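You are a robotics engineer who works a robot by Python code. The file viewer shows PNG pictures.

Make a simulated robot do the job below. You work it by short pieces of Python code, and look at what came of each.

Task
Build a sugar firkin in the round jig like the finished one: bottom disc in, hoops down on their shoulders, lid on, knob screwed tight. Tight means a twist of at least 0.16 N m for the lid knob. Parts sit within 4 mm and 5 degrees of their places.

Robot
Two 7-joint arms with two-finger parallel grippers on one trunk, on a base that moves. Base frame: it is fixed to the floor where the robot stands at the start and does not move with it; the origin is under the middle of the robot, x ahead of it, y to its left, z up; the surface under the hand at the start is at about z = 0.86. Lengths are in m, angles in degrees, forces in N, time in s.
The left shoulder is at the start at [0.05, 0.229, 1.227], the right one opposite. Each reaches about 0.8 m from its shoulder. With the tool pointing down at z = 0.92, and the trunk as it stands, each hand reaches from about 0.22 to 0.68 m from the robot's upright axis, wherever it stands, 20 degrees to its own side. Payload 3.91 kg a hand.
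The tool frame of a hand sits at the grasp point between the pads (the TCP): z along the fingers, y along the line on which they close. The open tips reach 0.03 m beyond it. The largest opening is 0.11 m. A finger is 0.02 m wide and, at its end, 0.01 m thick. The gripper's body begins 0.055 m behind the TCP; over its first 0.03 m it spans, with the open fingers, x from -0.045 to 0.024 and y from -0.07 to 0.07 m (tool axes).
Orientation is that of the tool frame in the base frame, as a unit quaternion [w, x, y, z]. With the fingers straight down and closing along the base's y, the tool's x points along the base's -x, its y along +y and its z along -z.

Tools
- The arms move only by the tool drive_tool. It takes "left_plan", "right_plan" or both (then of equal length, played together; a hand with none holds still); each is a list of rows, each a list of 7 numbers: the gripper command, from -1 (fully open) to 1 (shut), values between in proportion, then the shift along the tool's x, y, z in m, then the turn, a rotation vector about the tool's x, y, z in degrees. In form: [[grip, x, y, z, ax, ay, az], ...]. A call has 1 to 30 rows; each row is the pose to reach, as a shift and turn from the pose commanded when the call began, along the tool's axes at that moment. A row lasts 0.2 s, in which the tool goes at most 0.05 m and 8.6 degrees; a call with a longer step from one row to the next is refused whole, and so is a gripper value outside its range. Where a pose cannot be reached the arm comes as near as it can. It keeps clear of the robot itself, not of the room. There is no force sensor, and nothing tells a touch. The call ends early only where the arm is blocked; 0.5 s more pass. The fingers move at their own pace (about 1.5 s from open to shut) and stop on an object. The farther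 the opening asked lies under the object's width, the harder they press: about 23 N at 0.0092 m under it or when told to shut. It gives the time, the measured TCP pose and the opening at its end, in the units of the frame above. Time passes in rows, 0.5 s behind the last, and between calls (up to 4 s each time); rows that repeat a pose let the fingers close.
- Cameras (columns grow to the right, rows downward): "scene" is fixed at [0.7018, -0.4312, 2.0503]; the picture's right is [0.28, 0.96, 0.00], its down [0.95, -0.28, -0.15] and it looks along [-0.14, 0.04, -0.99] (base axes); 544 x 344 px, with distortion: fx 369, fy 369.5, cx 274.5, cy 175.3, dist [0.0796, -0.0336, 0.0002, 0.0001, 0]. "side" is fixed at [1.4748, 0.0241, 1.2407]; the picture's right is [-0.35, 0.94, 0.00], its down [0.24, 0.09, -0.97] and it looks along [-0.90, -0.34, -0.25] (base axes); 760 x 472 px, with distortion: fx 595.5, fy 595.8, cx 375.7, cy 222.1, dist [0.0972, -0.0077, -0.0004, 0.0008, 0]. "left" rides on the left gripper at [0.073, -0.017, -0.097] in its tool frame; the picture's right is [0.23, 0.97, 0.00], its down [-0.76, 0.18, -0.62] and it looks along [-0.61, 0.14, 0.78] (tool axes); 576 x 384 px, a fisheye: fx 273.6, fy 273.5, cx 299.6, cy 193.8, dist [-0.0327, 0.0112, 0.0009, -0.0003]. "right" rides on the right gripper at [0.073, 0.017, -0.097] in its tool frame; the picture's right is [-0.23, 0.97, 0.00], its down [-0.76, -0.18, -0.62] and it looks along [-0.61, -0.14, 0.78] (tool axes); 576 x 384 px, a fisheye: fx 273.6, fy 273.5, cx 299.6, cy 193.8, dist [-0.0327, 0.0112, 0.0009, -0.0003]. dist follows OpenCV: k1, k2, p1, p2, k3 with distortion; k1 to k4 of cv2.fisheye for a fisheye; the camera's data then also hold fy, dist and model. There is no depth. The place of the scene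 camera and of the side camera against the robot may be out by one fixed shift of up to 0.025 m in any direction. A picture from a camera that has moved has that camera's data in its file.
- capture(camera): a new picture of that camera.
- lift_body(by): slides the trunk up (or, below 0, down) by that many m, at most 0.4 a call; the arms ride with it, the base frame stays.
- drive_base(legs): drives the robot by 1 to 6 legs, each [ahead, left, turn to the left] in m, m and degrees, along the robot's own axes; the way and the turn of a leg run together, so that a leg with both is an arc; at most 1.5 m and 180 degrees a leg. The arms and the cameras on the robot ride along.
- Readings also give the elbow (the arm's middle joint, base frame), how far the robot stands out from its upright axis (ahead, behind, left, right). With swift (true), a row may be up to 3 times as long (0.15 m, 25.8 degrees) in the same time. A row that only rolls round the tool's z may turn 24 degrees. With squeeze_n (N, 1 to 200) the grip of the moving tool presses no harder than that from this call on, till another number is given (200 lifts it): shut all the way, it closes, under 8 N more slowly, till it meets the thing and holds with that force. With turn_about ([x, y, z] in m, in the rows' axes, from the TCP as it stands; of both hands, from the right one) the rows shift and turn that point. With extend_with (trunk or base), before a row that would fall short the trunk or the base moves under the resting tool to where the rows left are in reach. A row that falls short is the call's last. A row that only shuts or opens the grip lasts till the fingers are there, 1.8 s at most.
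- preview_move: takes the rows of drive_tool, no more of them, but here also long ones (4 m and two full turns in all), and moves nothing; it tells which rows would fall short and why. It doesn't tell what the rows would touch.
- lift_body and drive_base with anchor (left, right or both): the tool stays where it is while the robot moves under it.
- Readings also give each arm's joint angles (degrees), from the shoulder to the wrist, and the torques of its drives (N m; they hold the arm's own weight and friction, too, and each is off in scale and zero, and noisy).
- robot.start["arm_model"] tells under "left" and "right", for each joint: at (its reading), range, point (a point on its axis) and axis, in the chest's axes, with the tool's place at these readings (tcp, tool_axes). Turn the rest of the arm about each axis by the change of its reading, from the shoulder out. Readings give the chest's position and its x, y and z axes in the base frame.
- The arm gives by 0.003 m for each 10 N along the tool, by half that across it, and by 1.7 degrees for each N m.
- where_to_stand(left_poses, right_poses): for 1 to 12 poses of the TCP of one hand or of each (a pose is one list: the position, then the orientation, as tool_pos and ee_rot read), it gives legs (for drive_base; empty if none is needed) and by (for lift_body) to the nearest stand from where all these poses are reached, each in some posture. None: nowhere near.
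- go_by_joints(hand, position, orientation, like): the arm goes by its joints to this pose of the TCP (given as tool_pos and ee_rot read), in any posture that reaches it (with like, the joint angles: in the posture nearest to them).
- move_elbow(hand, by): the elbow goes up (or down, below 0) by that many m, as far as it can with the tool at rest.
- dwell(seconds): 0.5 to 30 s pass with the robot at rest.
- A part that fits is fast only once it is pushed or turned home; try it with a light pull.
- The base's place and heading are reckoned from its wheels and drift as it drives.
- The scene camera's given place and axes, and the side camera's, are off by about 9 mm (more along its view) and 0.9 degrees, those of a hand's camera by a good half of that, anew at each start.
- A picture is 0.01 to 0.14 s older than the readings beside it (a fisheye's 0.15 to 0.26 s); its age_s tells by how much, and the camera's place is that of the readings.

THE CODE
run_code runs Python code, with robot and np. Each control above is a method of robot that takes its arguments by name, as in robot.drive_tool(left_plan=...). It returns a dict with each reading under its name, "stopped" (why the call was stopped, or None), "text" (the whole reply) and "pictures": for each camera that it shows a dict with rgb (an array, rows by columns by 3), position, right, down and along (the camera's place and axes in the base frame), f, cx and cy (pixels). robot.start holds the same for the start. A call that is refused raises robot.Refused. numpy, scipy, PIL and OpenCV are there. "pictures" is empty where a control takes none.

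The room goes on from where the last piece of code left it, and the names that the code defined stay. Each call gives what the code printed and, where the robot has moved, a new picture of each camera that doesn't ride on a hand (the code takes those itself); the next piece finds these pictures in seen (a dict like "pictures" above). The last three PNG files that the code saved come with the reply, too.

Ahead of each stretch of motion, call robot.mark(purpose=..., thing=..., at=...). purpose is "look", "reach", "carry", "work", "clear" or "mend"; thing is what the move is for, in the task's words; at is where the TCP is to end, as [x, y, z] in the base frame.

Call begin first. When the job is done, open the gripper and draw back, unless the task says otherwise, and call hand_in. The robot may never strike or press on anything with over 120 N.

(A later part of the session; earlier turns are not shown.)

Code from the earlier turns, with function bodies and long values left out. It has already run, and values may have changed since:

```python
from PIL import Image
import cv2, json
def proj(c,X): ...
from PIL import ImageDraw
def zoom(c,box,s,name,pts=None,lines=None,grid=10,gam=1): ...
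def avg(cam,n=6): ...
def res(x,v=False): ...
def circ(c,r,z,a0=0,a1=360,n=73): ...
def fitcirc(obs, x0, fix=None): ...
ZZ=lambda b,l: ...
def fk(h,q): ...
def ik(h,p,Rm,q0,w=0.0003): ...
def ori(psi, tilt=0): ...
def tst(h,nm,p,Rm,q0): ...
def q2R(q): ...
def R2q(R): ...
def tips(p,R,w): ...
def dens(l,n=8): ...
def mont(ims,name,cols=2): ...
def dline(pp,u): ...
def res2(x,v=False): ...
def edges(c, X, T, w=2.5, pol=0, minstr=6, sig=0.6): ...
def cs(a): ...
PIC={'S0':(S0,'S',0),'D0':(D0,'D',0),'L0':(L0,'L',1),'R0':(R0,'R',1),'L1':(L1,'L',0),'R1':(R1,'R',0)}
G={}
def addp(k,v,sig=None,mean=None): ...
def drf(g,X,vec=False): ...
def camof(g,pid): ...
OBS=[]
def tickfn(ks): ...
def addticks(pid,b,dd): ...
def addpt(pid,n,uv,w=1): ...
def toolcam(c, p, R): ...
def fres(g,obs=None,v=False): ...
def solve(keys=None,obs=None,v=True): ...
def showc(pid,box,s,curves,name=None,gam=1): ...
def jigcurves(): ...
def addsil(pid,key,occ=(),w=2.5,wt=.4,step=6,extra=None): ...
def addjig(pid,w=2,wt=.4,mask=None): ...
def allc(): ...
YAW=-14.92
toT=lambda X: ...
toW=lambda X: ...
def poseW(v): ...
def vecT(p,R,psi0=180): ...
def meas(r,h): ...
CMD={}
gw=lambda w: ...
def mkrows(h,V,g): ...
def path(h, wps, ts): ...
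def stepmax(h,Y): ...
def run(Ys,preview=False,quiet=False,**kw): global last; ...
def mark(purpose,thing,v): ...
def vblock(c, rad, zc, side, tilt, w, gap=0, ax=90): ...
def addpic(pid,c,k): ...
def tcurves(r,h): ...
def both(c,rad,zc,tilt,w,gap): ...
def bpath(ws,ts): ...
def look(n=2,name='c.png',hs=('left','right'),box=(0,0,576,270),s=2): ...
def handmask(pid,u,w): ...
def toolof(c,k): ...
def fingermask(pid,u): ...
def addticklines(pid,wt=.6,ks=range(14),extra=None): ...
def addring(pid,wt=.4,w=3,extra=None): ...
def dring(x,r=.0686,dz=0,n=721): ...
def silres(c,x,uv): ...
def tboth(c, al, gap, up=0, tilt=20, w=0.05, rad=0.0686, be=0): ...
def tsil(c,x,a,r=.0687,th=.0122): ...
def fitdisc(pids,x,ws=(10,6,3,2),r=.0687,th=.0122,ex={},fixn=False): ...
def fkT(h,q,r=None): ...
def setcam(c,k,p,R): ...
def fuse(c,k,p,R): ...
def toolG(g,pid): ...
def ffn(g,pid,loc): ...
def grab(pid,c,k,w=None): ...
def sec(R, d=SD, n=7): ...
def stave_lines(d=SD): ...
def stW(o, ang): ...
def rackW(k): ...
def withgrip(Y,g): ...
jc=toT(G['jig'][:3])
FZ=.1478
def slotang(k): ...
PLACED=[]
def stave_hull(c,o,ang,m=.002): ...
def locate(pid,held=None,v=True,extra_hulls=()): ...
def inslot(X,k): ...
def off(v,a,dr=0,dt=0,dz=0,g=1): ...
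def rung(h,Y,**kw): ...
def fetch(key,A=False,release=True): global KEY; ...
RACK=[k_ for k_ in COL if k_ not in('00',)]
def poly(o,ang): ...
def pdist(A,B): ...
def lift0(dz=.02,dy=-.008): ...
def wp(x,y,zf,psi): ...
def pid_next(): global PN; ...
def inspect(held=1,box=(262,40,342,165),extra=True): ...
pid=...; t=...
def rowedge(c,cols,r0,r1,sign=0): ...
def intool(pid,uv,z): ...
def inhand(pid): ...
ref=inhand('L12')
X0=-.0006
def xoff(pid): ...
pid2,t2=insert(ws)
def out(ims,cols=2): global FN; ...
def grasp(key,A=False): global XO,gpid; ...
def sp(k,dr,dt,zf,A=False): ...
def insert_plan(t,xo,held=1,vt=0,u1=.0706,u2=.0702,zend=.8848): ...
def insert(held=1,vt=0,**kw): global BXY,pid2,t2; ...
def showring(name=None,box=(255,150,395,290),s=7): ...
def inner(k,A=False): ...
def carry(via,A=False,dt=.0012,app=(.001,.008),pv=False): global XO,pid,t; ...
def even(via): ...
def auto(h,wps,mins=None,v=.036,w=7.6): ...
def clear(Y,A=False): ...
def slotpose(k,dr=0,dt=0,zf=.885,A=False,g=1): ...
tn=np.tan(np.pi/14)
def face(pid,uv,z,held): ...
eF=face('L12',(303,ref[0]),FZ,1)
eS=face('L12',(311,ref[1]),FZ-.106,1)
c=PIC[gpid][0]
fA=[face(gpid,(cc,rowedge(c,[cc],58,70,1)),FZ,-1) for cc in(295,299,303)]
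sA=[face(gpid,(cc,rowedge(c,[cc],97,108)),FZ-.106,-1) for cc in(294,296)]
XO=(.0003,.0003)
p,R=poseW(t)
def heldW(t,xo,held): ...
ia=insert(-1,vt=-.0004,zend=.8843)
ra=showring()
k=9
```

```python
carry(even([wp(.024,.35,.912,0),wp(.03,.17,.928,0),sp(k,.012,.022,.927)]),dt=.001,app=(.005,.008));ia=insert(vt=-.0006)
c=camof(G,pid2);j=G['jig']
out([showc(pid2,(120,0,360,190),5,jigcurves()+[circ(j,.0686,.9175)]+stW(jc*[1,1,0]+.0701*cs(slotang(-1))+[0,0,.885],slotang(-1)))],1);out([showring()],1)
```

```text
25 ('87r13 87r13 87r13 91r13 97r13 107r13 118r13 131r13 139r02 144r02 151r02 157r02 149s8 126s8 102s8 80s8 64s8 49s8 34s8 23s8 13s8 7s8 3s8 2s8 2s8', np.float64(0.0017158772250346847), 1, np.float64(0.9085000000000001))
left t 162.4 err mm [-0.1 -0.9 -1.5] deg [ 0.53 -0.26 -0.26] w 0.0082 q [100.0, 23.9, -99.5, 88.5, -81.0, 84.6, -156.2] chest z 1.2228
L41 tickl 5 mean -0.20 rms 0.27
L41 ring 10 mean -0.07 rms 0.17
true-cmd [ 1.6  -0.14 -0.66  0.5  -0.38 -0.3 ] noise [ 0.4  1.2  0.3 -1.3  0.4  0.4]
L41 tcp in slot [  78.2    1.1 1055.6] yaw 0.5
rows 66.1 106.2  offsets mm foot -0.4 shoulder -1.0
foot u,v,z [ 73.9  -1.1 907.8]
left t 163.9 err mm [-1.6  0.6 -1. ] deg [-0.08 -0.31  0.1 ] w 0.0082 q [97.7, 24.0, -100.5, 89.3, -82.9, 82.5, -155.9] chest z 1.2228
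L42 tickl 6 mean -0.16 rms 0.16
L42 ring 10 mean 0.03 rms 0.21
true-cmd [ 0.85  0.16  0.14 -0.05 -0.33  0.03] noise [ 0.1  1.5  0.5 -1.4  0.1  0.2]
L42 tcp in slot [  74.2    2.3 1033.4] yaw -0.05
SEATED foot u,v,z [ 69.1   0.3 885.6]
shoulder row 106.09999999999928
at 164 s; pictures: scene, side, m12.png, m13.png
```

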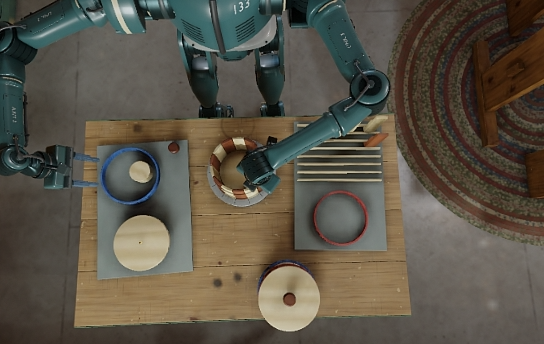

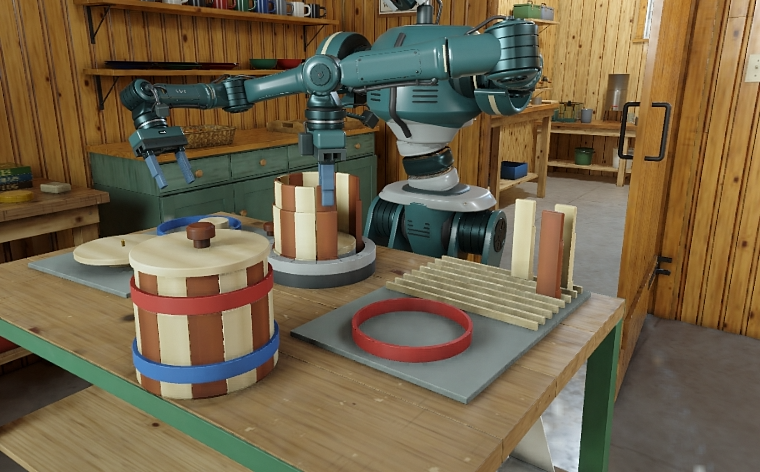

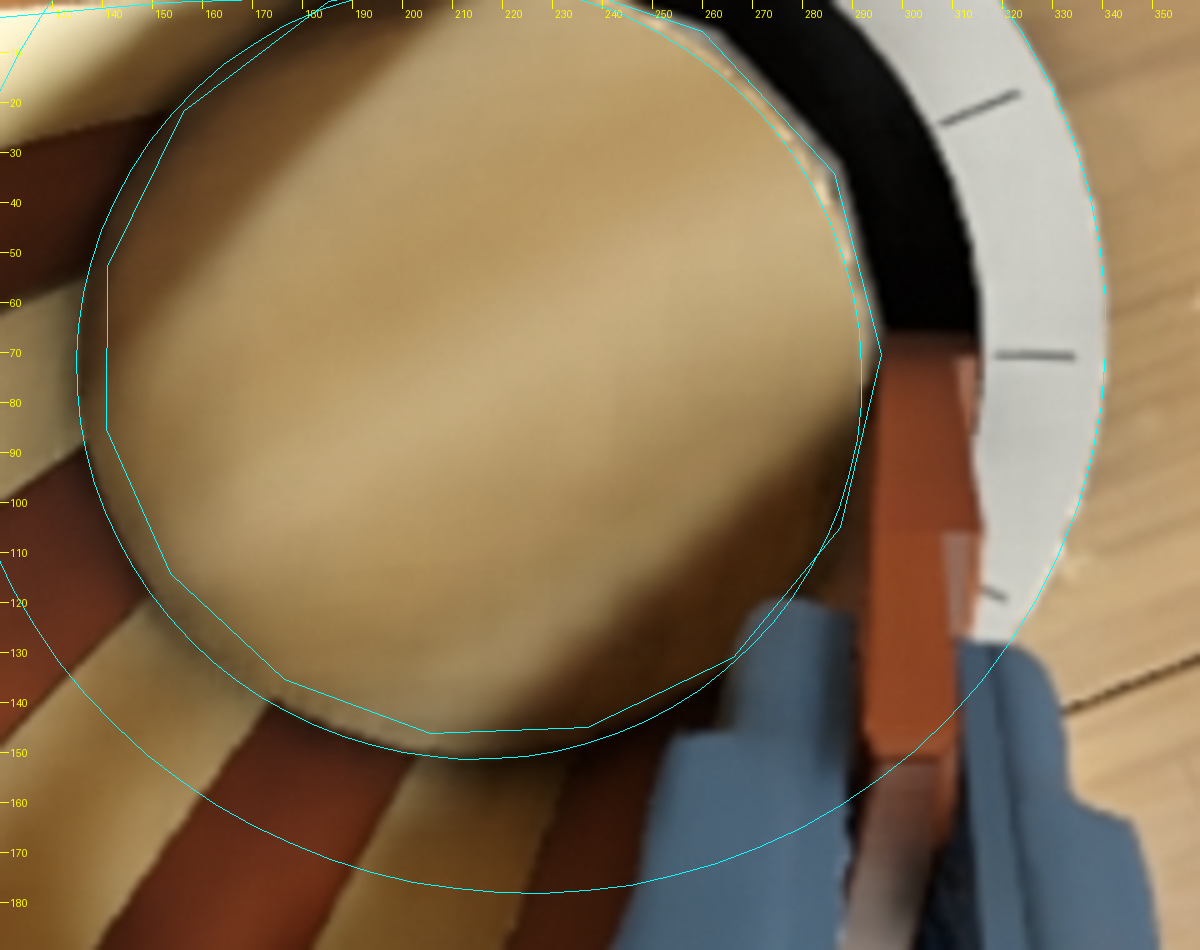

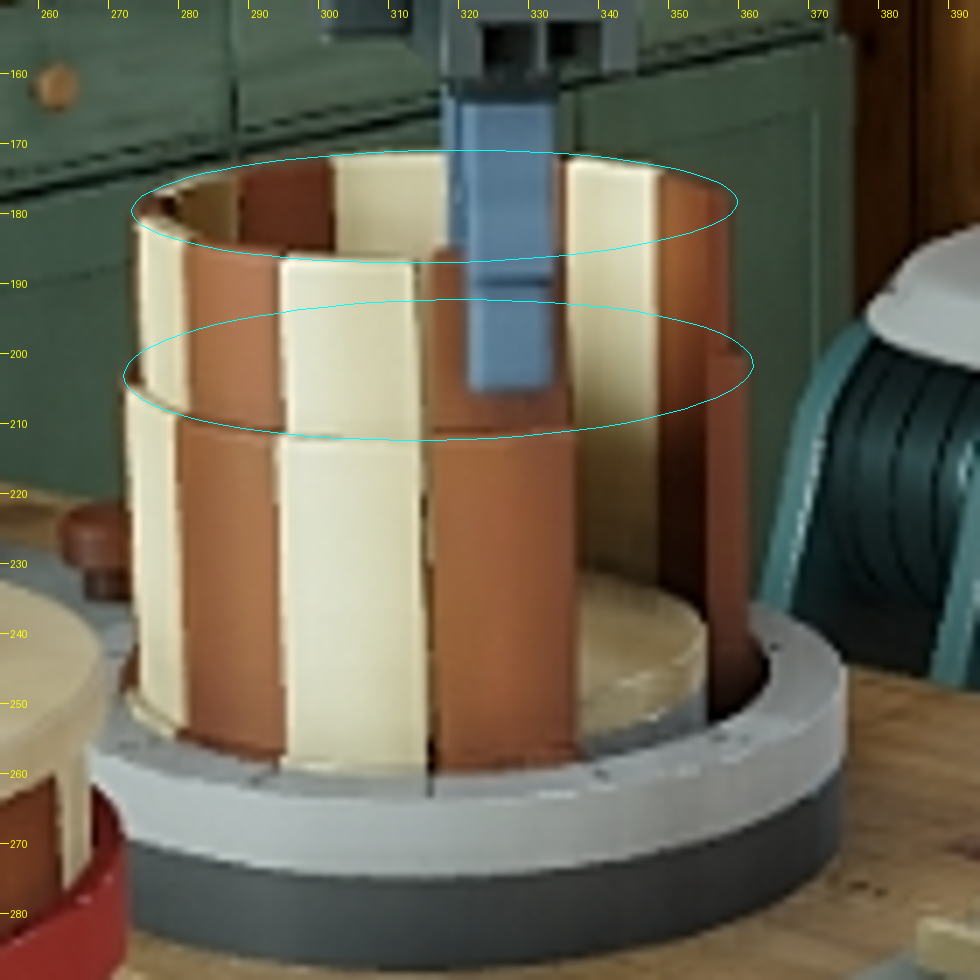

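```python
ZG=1.0168
grasp('02');k=10
carry(even([wp(-.125,.28,.912,0),wp(-.04,.17,.928,0),sp(k,.018,.014,.927)]),dt=.0006,app=(.006,.006));ia=insert(vt=-.0007,zend=.8843)
grasp('13');k=11
carry(even([wp(-.08,.35,.912,0),wp(-.055,.2,.928,0),sp(k,.022,.008,.927)]),dt=.0006,app=(.007,.004));ib=insert(vt=-.0009,zend=.8843)
c=camof(G,pid2);j=G['jig']
out([ia,showc(pid2,(232,0,352,135),7,stW(jc*[1,1,0]+.0701*cs(slotang(-1))+[0,0,.885],slotang(-1)),gam=.7)]);out([showring()],1)
```

```text
left t 169.6 err mm [-2.  -0.5 -1. ] deg [ 0.32  0.41 -0.02] w 0.0083 q [103.7, 90.2, -107.8, 127.6, -92.1, 86.7, -55.3] chest z 1.2249
rows 66.2 104.7  offsets mm foot -0.5 shoulder -0.2
21 ('31r03 36r03 51r03 74r03 96r03 105r13 125r13 137s-1 127s-1 115s-1 102s-1 90s-1 66s9 47s9 29s9 17s9 11s9 6s9 2s9 1s9 1s9', np.float64(0.0013259502559400933), 1, np.float64(0.9085000000000001))
left t 174.2 err mm [ 0.5 -1.  -1. ] deg [ 0.14 -0.14  0.08] w 0.0082 q [101.8, 28.5, -101.2, 97.6, -80.5, 83.2, -126.7] chest z 1.2246
L44 tickl 6 mean -0.05 rms 0.08
L44 ring 10 mean -0.07 rms 0.22
true-cmd [ 0.49 -0.72 -0.57  0.13 -0.11  0.01] noise [ 0.3  0.3  0.1 -0.5  0.4  0.2]
L44 tcp in slot [  75.8    1.1 1055.7] yaw 0.13
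rows 66.1 104.7  offsets mm foot -0.4 shoulder -0.2
foot u,v,z [ 70.7  -0.2 907.9]
left t 175.7 err mm [-0.5 -0.2 -1. ] deg [ 0.14 -0.14  0.08] w 0.0082 q [100.4, 28.2, -103.5, 97.8, -82.1, 80.3, -126.5] chest z 1.2218
L45 tickl 6 mean -0.09 rms 0.13
L45 ring 10 mean 0.07 rms 0.16
true-cmd [ 0.03  0.05 -1.12  0.08 -0.2   0.07] noise [-0.4  0.5  0.3 -0.7 -0.5 -0.1]
L45 tcp in slot [  75.9    1.2 1031.5] yaw 0.08
SEATED foot u,v,z [ 70.7  -0.3 883.8]
shoulder row 104.69999999999936
left t 181.0 err mm [-1.8 -2.1 -2. ] deg [0.41 0.02 0.41] w 0.0083 q [105.9, 86.4, -109.6, 110.0, -90.4, 85.8, -69.2] chest z 1.2206
rows 65.7 105.9  offsets mm foot 0.0 shoulder -0.8
18 ('35r03 35r03 37r03 50r03 71r03 98r03 131r03 138s-1 106s-1 85s-1 57s10 23s10 12s10 8s10 4s10 2s10 1s10 1s10', np.float64(0.001325950255940027), 1, np.float64(0.9084999999999999))
left t 185.0 err mm [-0.9  0.6 -1.1] deg [ 0.02 -0.12  0.34] w 0.0082 q [104.1, 30.8, -103.0, 105.7, -79.8, 81.1, -95.9] chest z 1.2243
L47 tickl 6 mean -0.10 rms 0.15
L47 ring 10 mean 0.04 rms 0.23
true-cmd [ 0.94  0.62 -0.83 -0.04 -0.16  0.3 ] noise [-0.2  0.8  0.3 -1.2 -0.2 -0.1]
L47 tcp in slot [  76.5    0.4 1055.5] yaw -0.04
rows 65.8 106.1  offsets mm foot -0.1 shoulder -0.9
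foot u,v,z [ 70.7  -0.9 907.7]
left t 186.5 err mm [-0.3 -0.3 -0.2] deg [ 0.13 -0.01  0.34] w 0.0082 q [102.8, 30.3, -105.4, 105.9, -81.7, 78.4, -95.4] chest z 1.2233
L48 tickl 6 mean -0.13 rms 0.15
L48 ring 10 mean 0.04 rms 0.14
true-cmd [ 0.7   0.22  0.32  0.05 -0.15  0.29] noise [ 0.   1.4  0.5 -1.4 -0.   0.1]
L48 tcp in slot [  75.6    0.7 1033.2] yaw 0.05
SEATED foot u,v,z [ 69.9  -0.6 885.4]
shoulder row 106.19999999999928
at 187 s; pictures: scene, side, m14.png, m15.png
```

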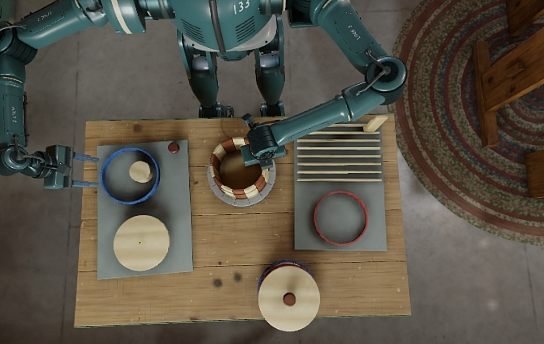

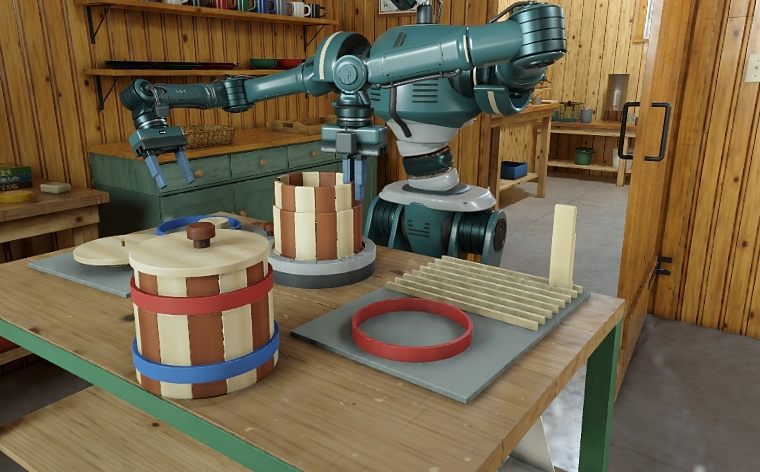

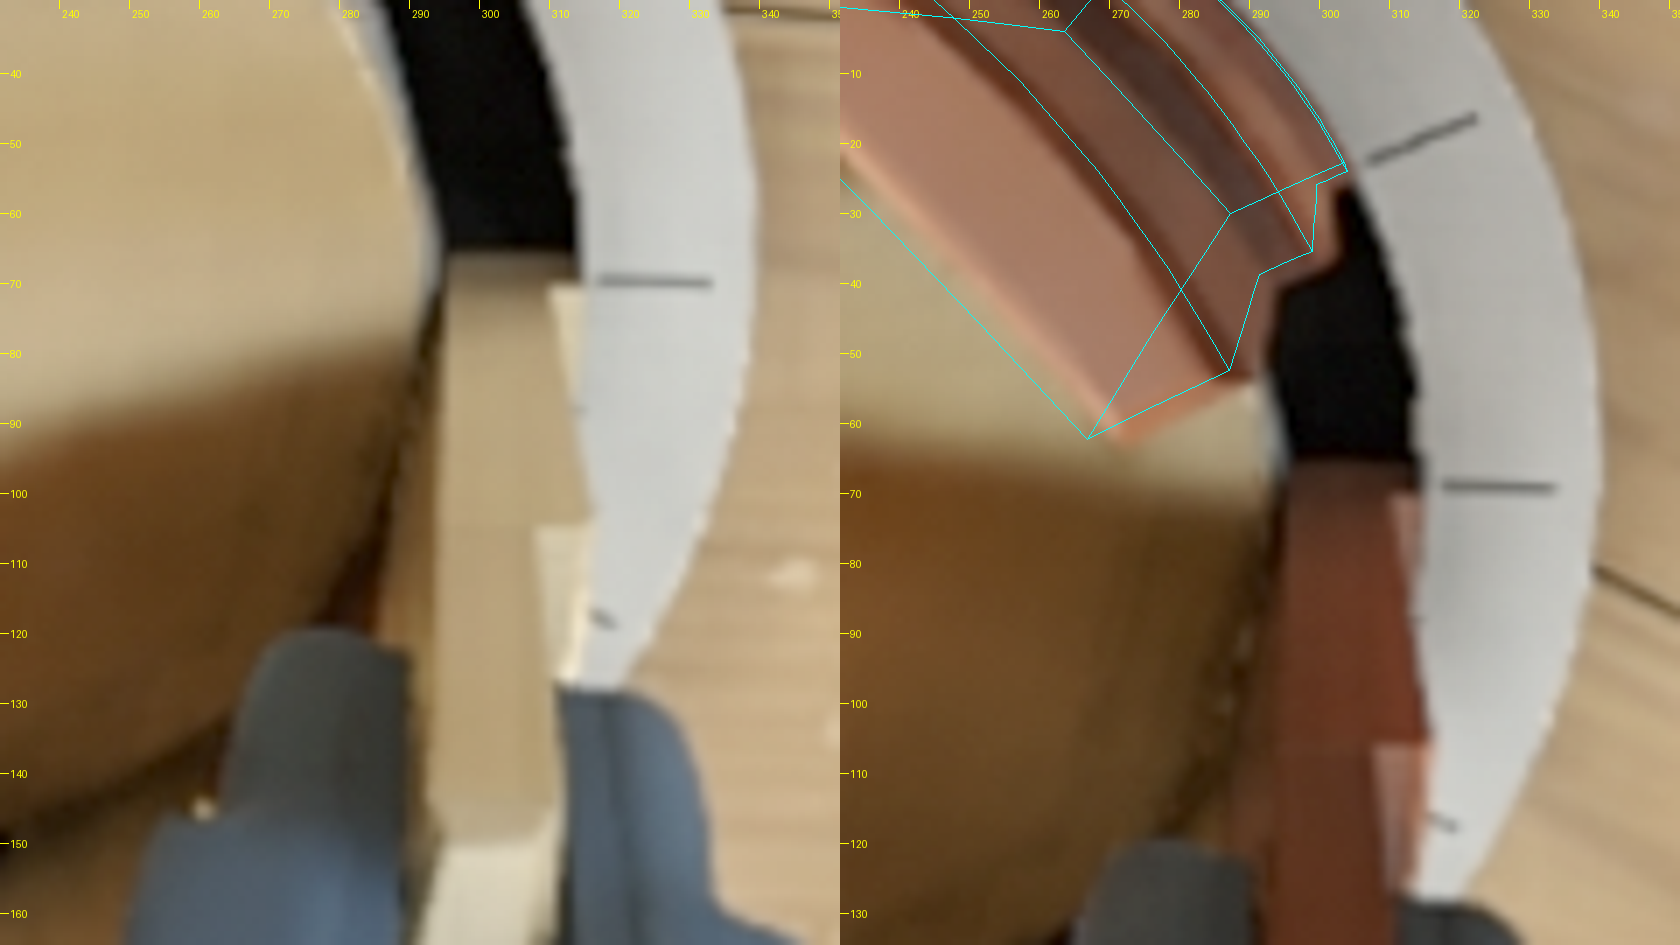

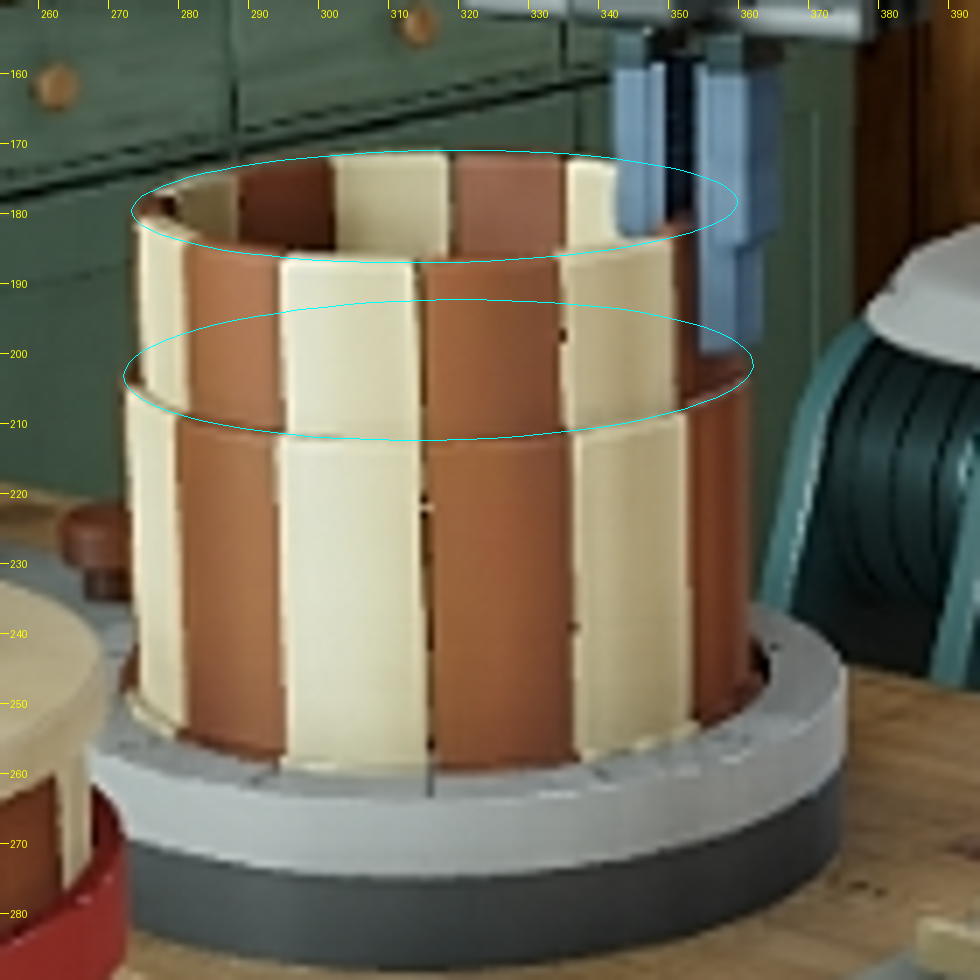

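```python
grasp('03');k=12
XO=(.7*XO[0]+.3*XO[1],)*2
BXY=np.array([.0003,0,0])
ws=[lift0()]+even([wp(-.131,.35,.912,0),wp(-.112,.2,.925,0),sp(k,.035,-.0012,.922)])+[sp(k,.016,-.0012,.916),sp(k,.008,-.0012,.9095)]
Y=auto('left',ws,[2,1,1,1,2,2.5]);print(len(Y),clear(Y))
mark('carry','pale stave',ws[-1]);r=rung('left',Y);RACK.remove(KEY)
pid,t=inspect(1);print(xoff(pid))
p,R=poseW(t);print(np.round(inslot(p+R@[XO[0],-.005,FZ],k)*1e3,1))
out([showc(pid,(232,10,362,165),7,jigcurves(),gam=.7),showring()])
```

```text
left t 191.2 err mm [-0.8 -1.3 -2.4] deg [0.32 0.16 0.02] w 0.0083 q [108.8, 96.2, -110.6, 119.0, -92.4, 89.3, -69.6] chest z 1.2199
rows 66.6 106.0  offsets mm foot -0.8 shoulder -0.9
16 ('334s10 328s10 296s10 245s10 201s10 180s10 150s-1 117s-1 91s-1 59s-1 29s-1 14s11 4s11 2s11 2s11 1s11', np.float64(0.001221511951258785), 1, np.float64(0.9095000000000002))
left t 194.7 err mm [-1.3 -0.7 -0.1] deg [0.13 0.29 0.29] w 0.0082 q [107.4, 30.9, -104.5, 112.8, -78.0, 79.1, -64.0] chest z 1.2195
L50 tickl 5 mean -0.14 rms 0.18
L50 ring 8 mean 0.10 rms 0.47
true-cmd [-0.96  0.26 -0.16  0.13  0.28  0.27] noise [-0.2  0.5  0.3 -0.9 -0.3 -0.1]
L50 tcp in slot [  84.2    1.1 1057.1] yaw 0.13
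rows 63.5 106.2  offsets mm foot 2.0 shoulder -1.0
(np.float64(0.00140844628872595), np.float64(-0.0015919195338237012))
[ 78.5   0.3 909.4]
at 195 s; pictures: scene, side, m16.png
```

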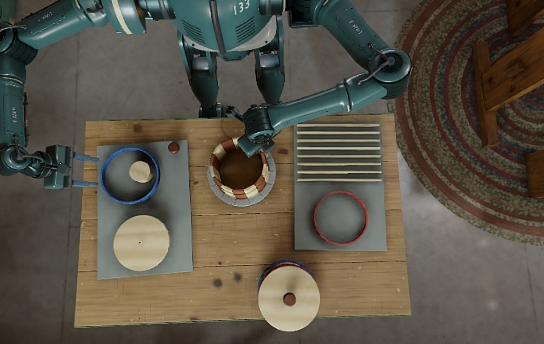

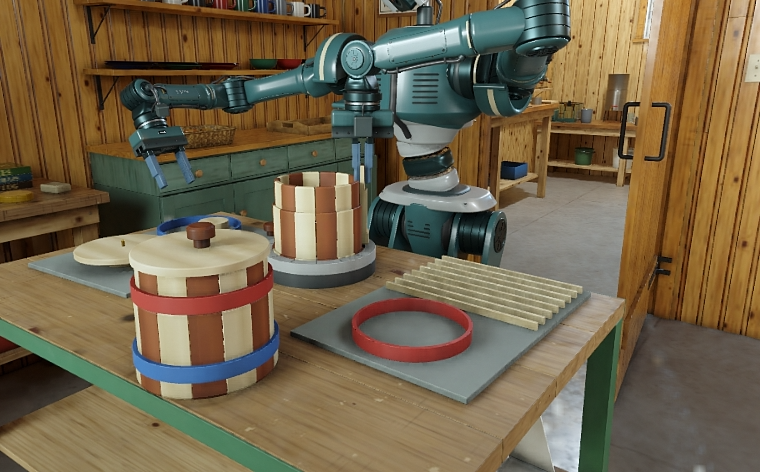

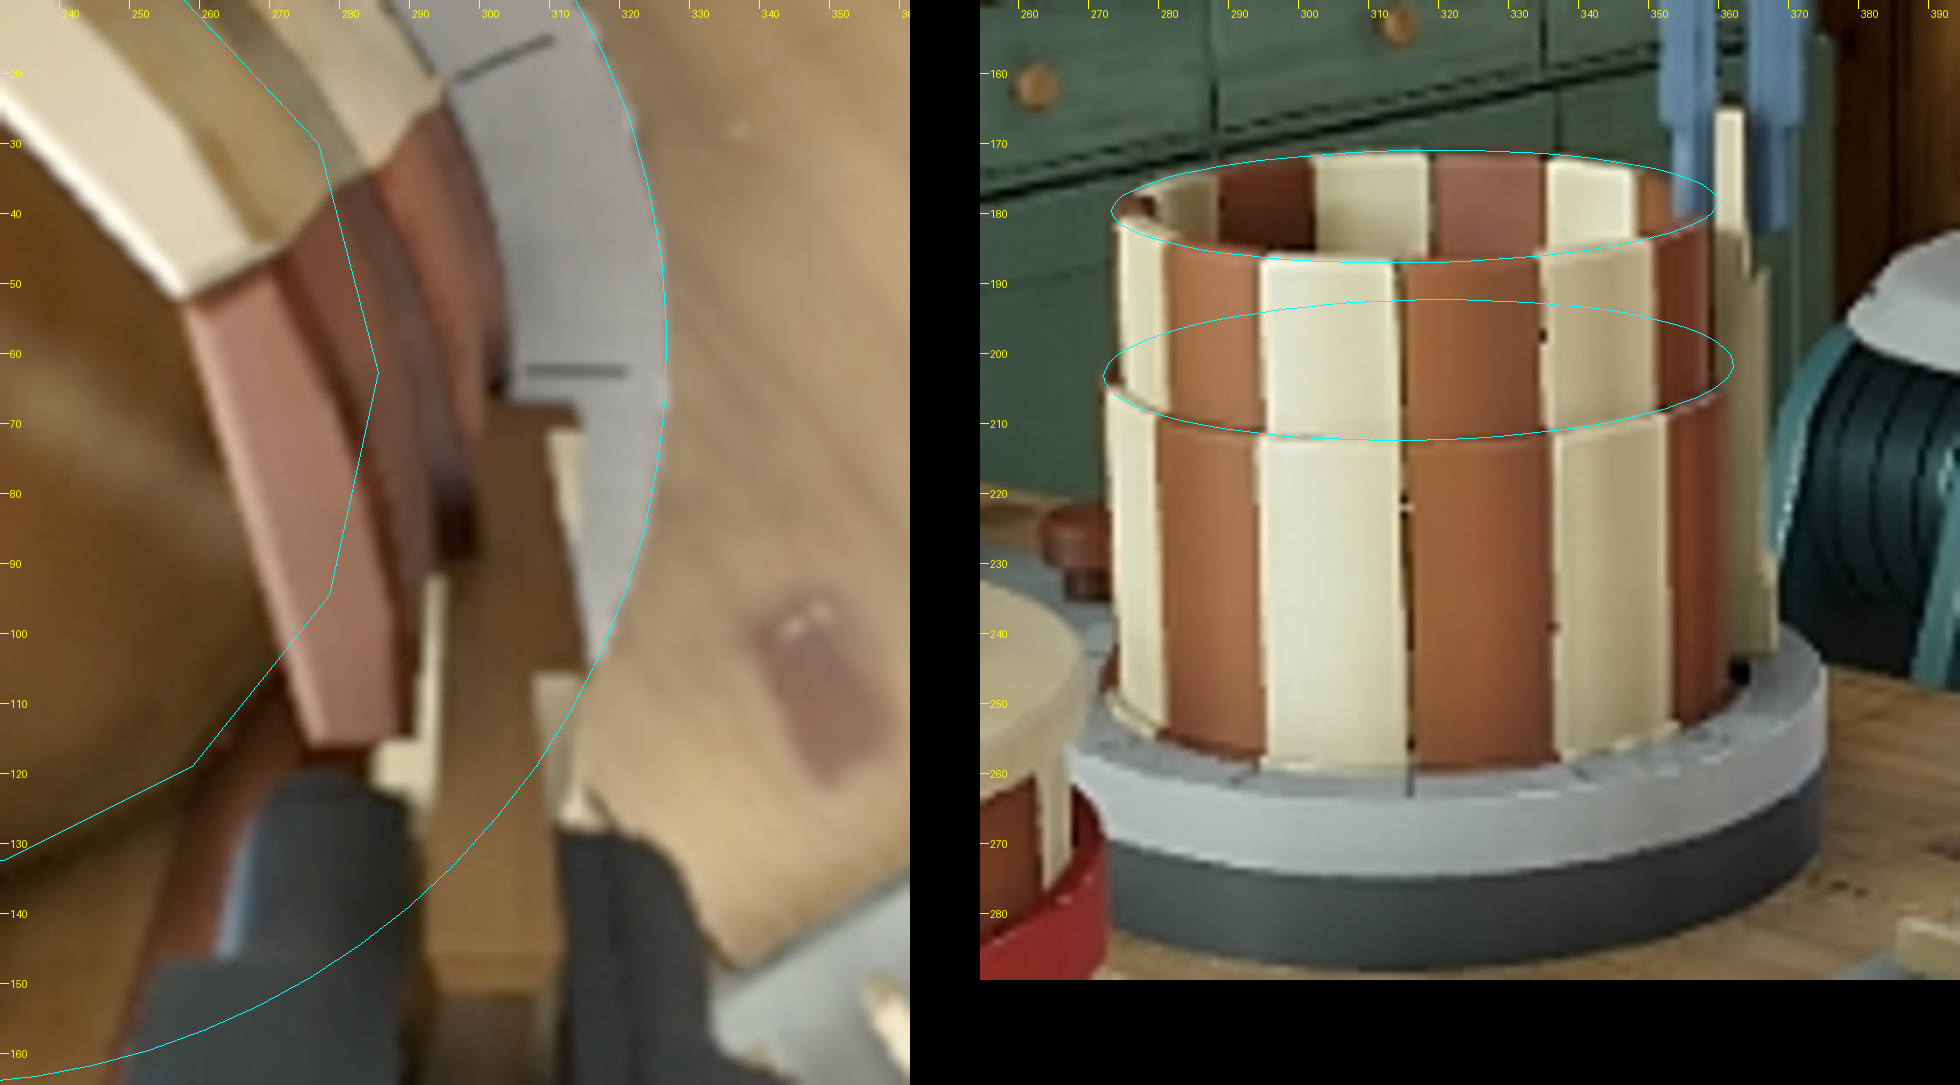

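```python
c=CMD['left'].copy();a=slotang(k)
ws=[off(c,a,-.004,-.0016,-.0005),off(c,a,-.0076,-.0017,-.002),off(c,a,-.008,-.0017,-.011),off(c,a,-.0082,-.0017,-.0252)]
mark('carry','pale stave',ws[-1]);r=run({'left':path('left',ws,[2,4,6,9])})
pid2,t2=inspect(1);p,R=poseW(t2);print('SEATED',np.round(inslot(p+R@[XO[0],-.005,FZ],k)*1e3,1),rowedge(PIC[pid2][0],[310,311,312],94,112))
out([showc(pid2,(232,10,362,165),7,jigcurves(),gam=.7),showring()])
```

```text
left t 196.9 err mm [-1.4 -0.6 -2.2] deg [0.13 0.29 0.29] w 0.0082 q [105.1, 29.1, -107.2, 111.1, -80.8, 76.0, -64.0] chest z 1.2207
L51 tickl 4 mean -0.19 rms 0.25
L51 ring 9 mean 0.07 rms 0.33
true-cmd [-0.47  0.15 -1.41  0.12  0.25  0.3 ] noise [-0.2  0.8  0.4 -1.  -0.3 -0. ]
L51 tcp in slot [  75.6   -1.  1030.7] yaw 0.12
SEATED [ 69.8  -1.8 882.9] 106.29999999999927
at 197 s; pictures: scene, side, m17.png
```

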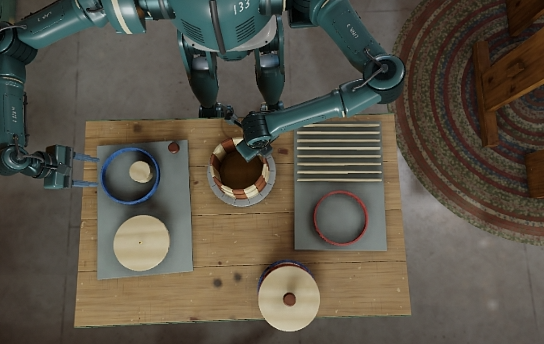

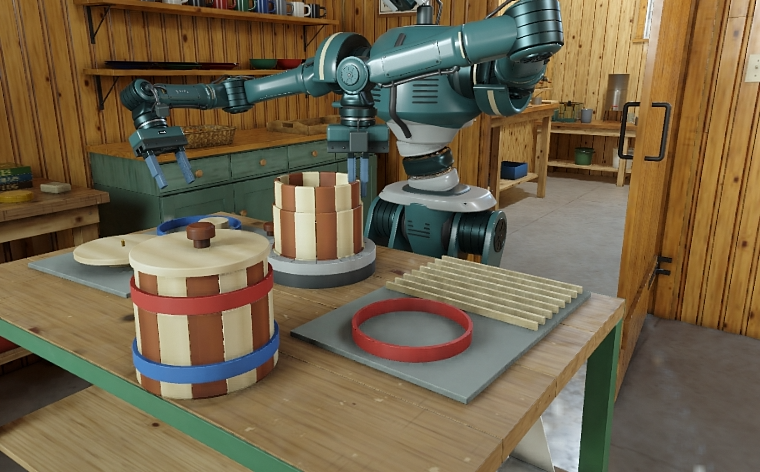

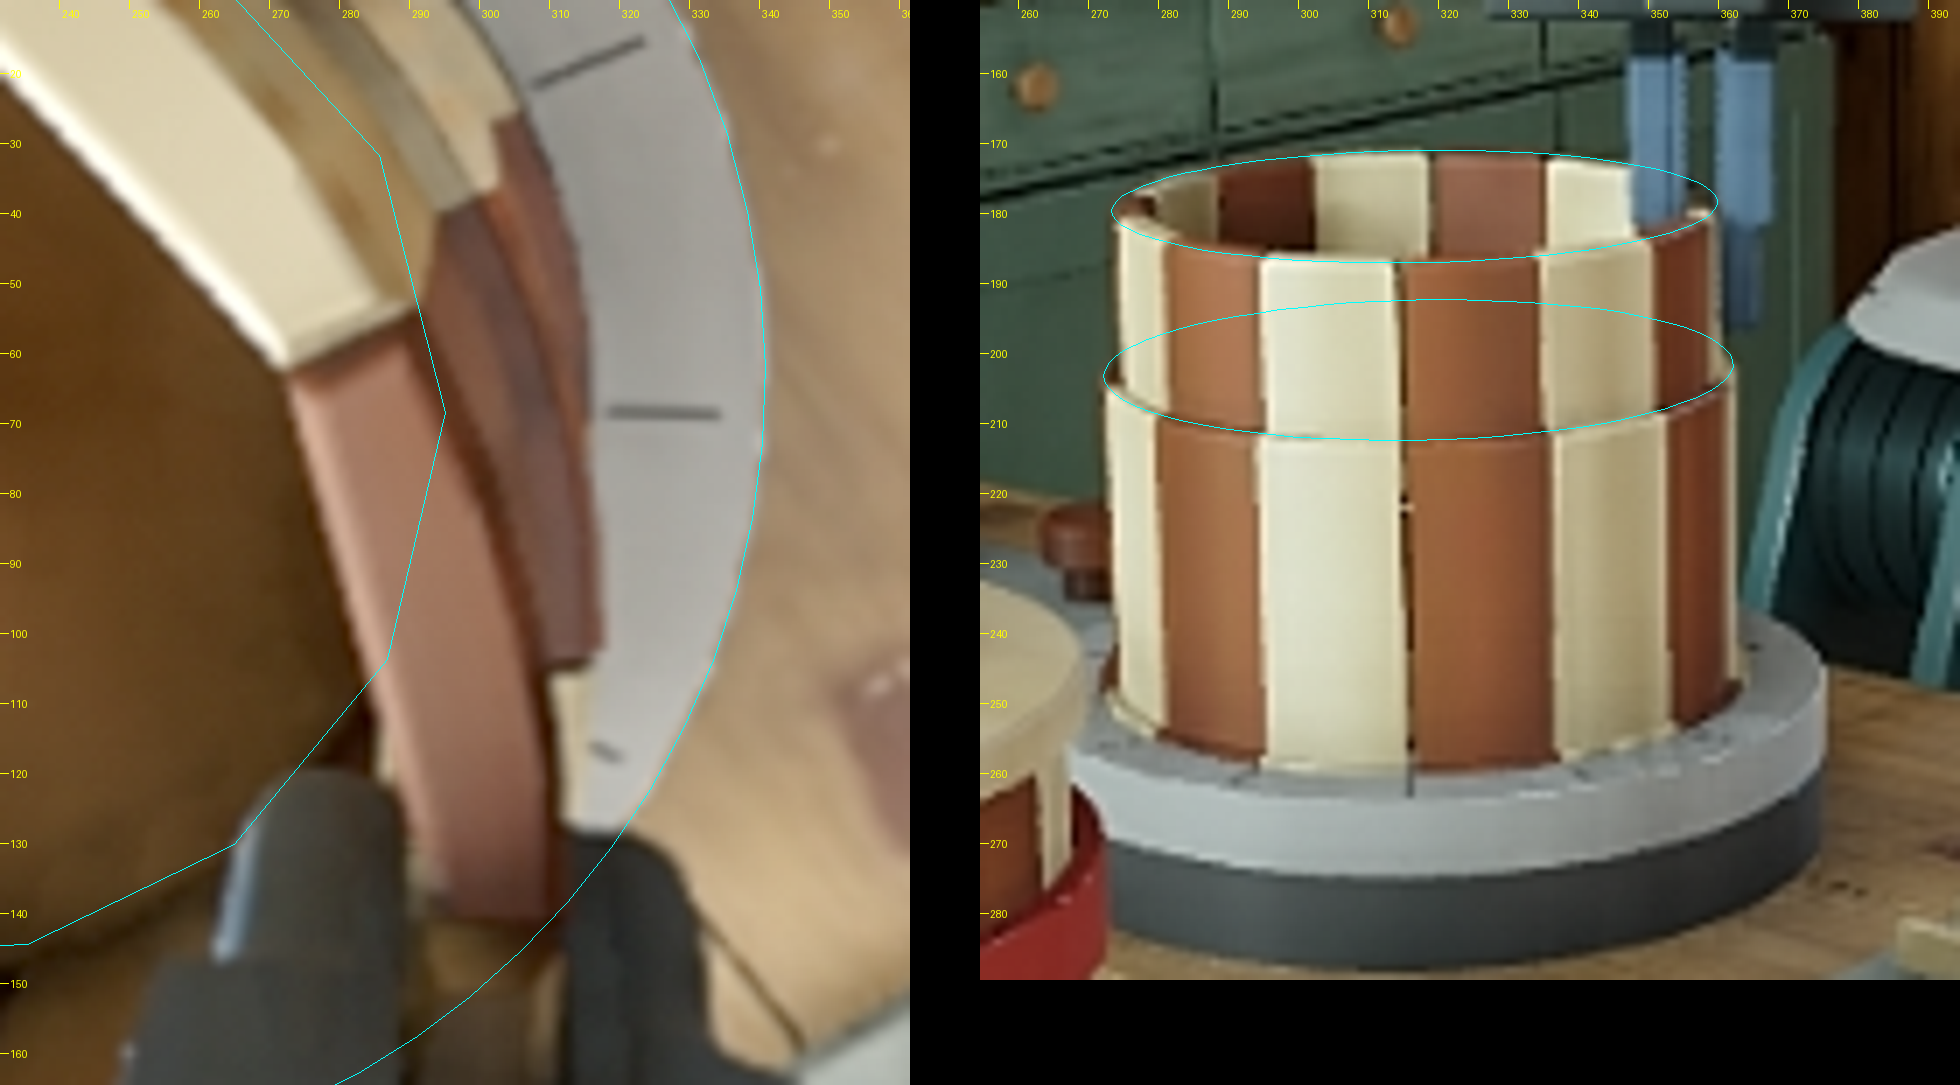

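```python
PLACED.append(12)
Rb=avg('right',5);grab('Rb',Rb,'R')
addsil('Rb','lid',w=3,step=4);addsil('R10','lid',w=3,step=4)
solve(['nRb'],[o for o in OBS if o[0]=='Rb']);print(G['nRb'])
bl=np.array([.3865,-.8125,.8895])
def polar(pid,c,z,r0=.075,r1=.1,name=None,gam=.7):
    cam=camof(G,pid);a=np.arange(0,360,.25)+YAW;rr=np.arange(r0,r1,.0001);X=np.r_[c[:2],z]+rr[:,None,None]*cs(a)[None]
    u=proj(cam,X.reshape(-1,3)).reshape(len(rr),len(a),2).astype(np.float32);im=cv2.remap(cam['rgb'],u[...,0],u[...,1],cv2.INTER_CUBIC)
    im=Image.fromarray((255*(im/255.)**gam).astype(np.uint8));d=ImageDraw.Draw(im)
    for r in np.arange(np.ceil(r0*200)/200,r1,.005):
        y=(r-r0)/.0001
        for x in range(0,1440,120): d.line([x,y,x+30,y],fill='yellow')
        d.text((2,y),'%.0f'%(r*1e3),fill='yellow')
    for x in range(0,1440,120): d.text((x+34,2),str(x//4),fill='white')
    return im
out([polar('Rb',bl,.8895),polar('R5',bl,.8895),polar('R2',bl,.8895),polar('Rb',bl,.8683)],1)
zoom(Rb,(185,0,405,200),8,'b.png',gam=.7)
```

```text
Rb lid 41 mean -0.07 rms 0.70
[ 0.0001  0.     -0.      0.      0.0001  0.0002]
at 197 s; pictures: m18.png, b.png
```

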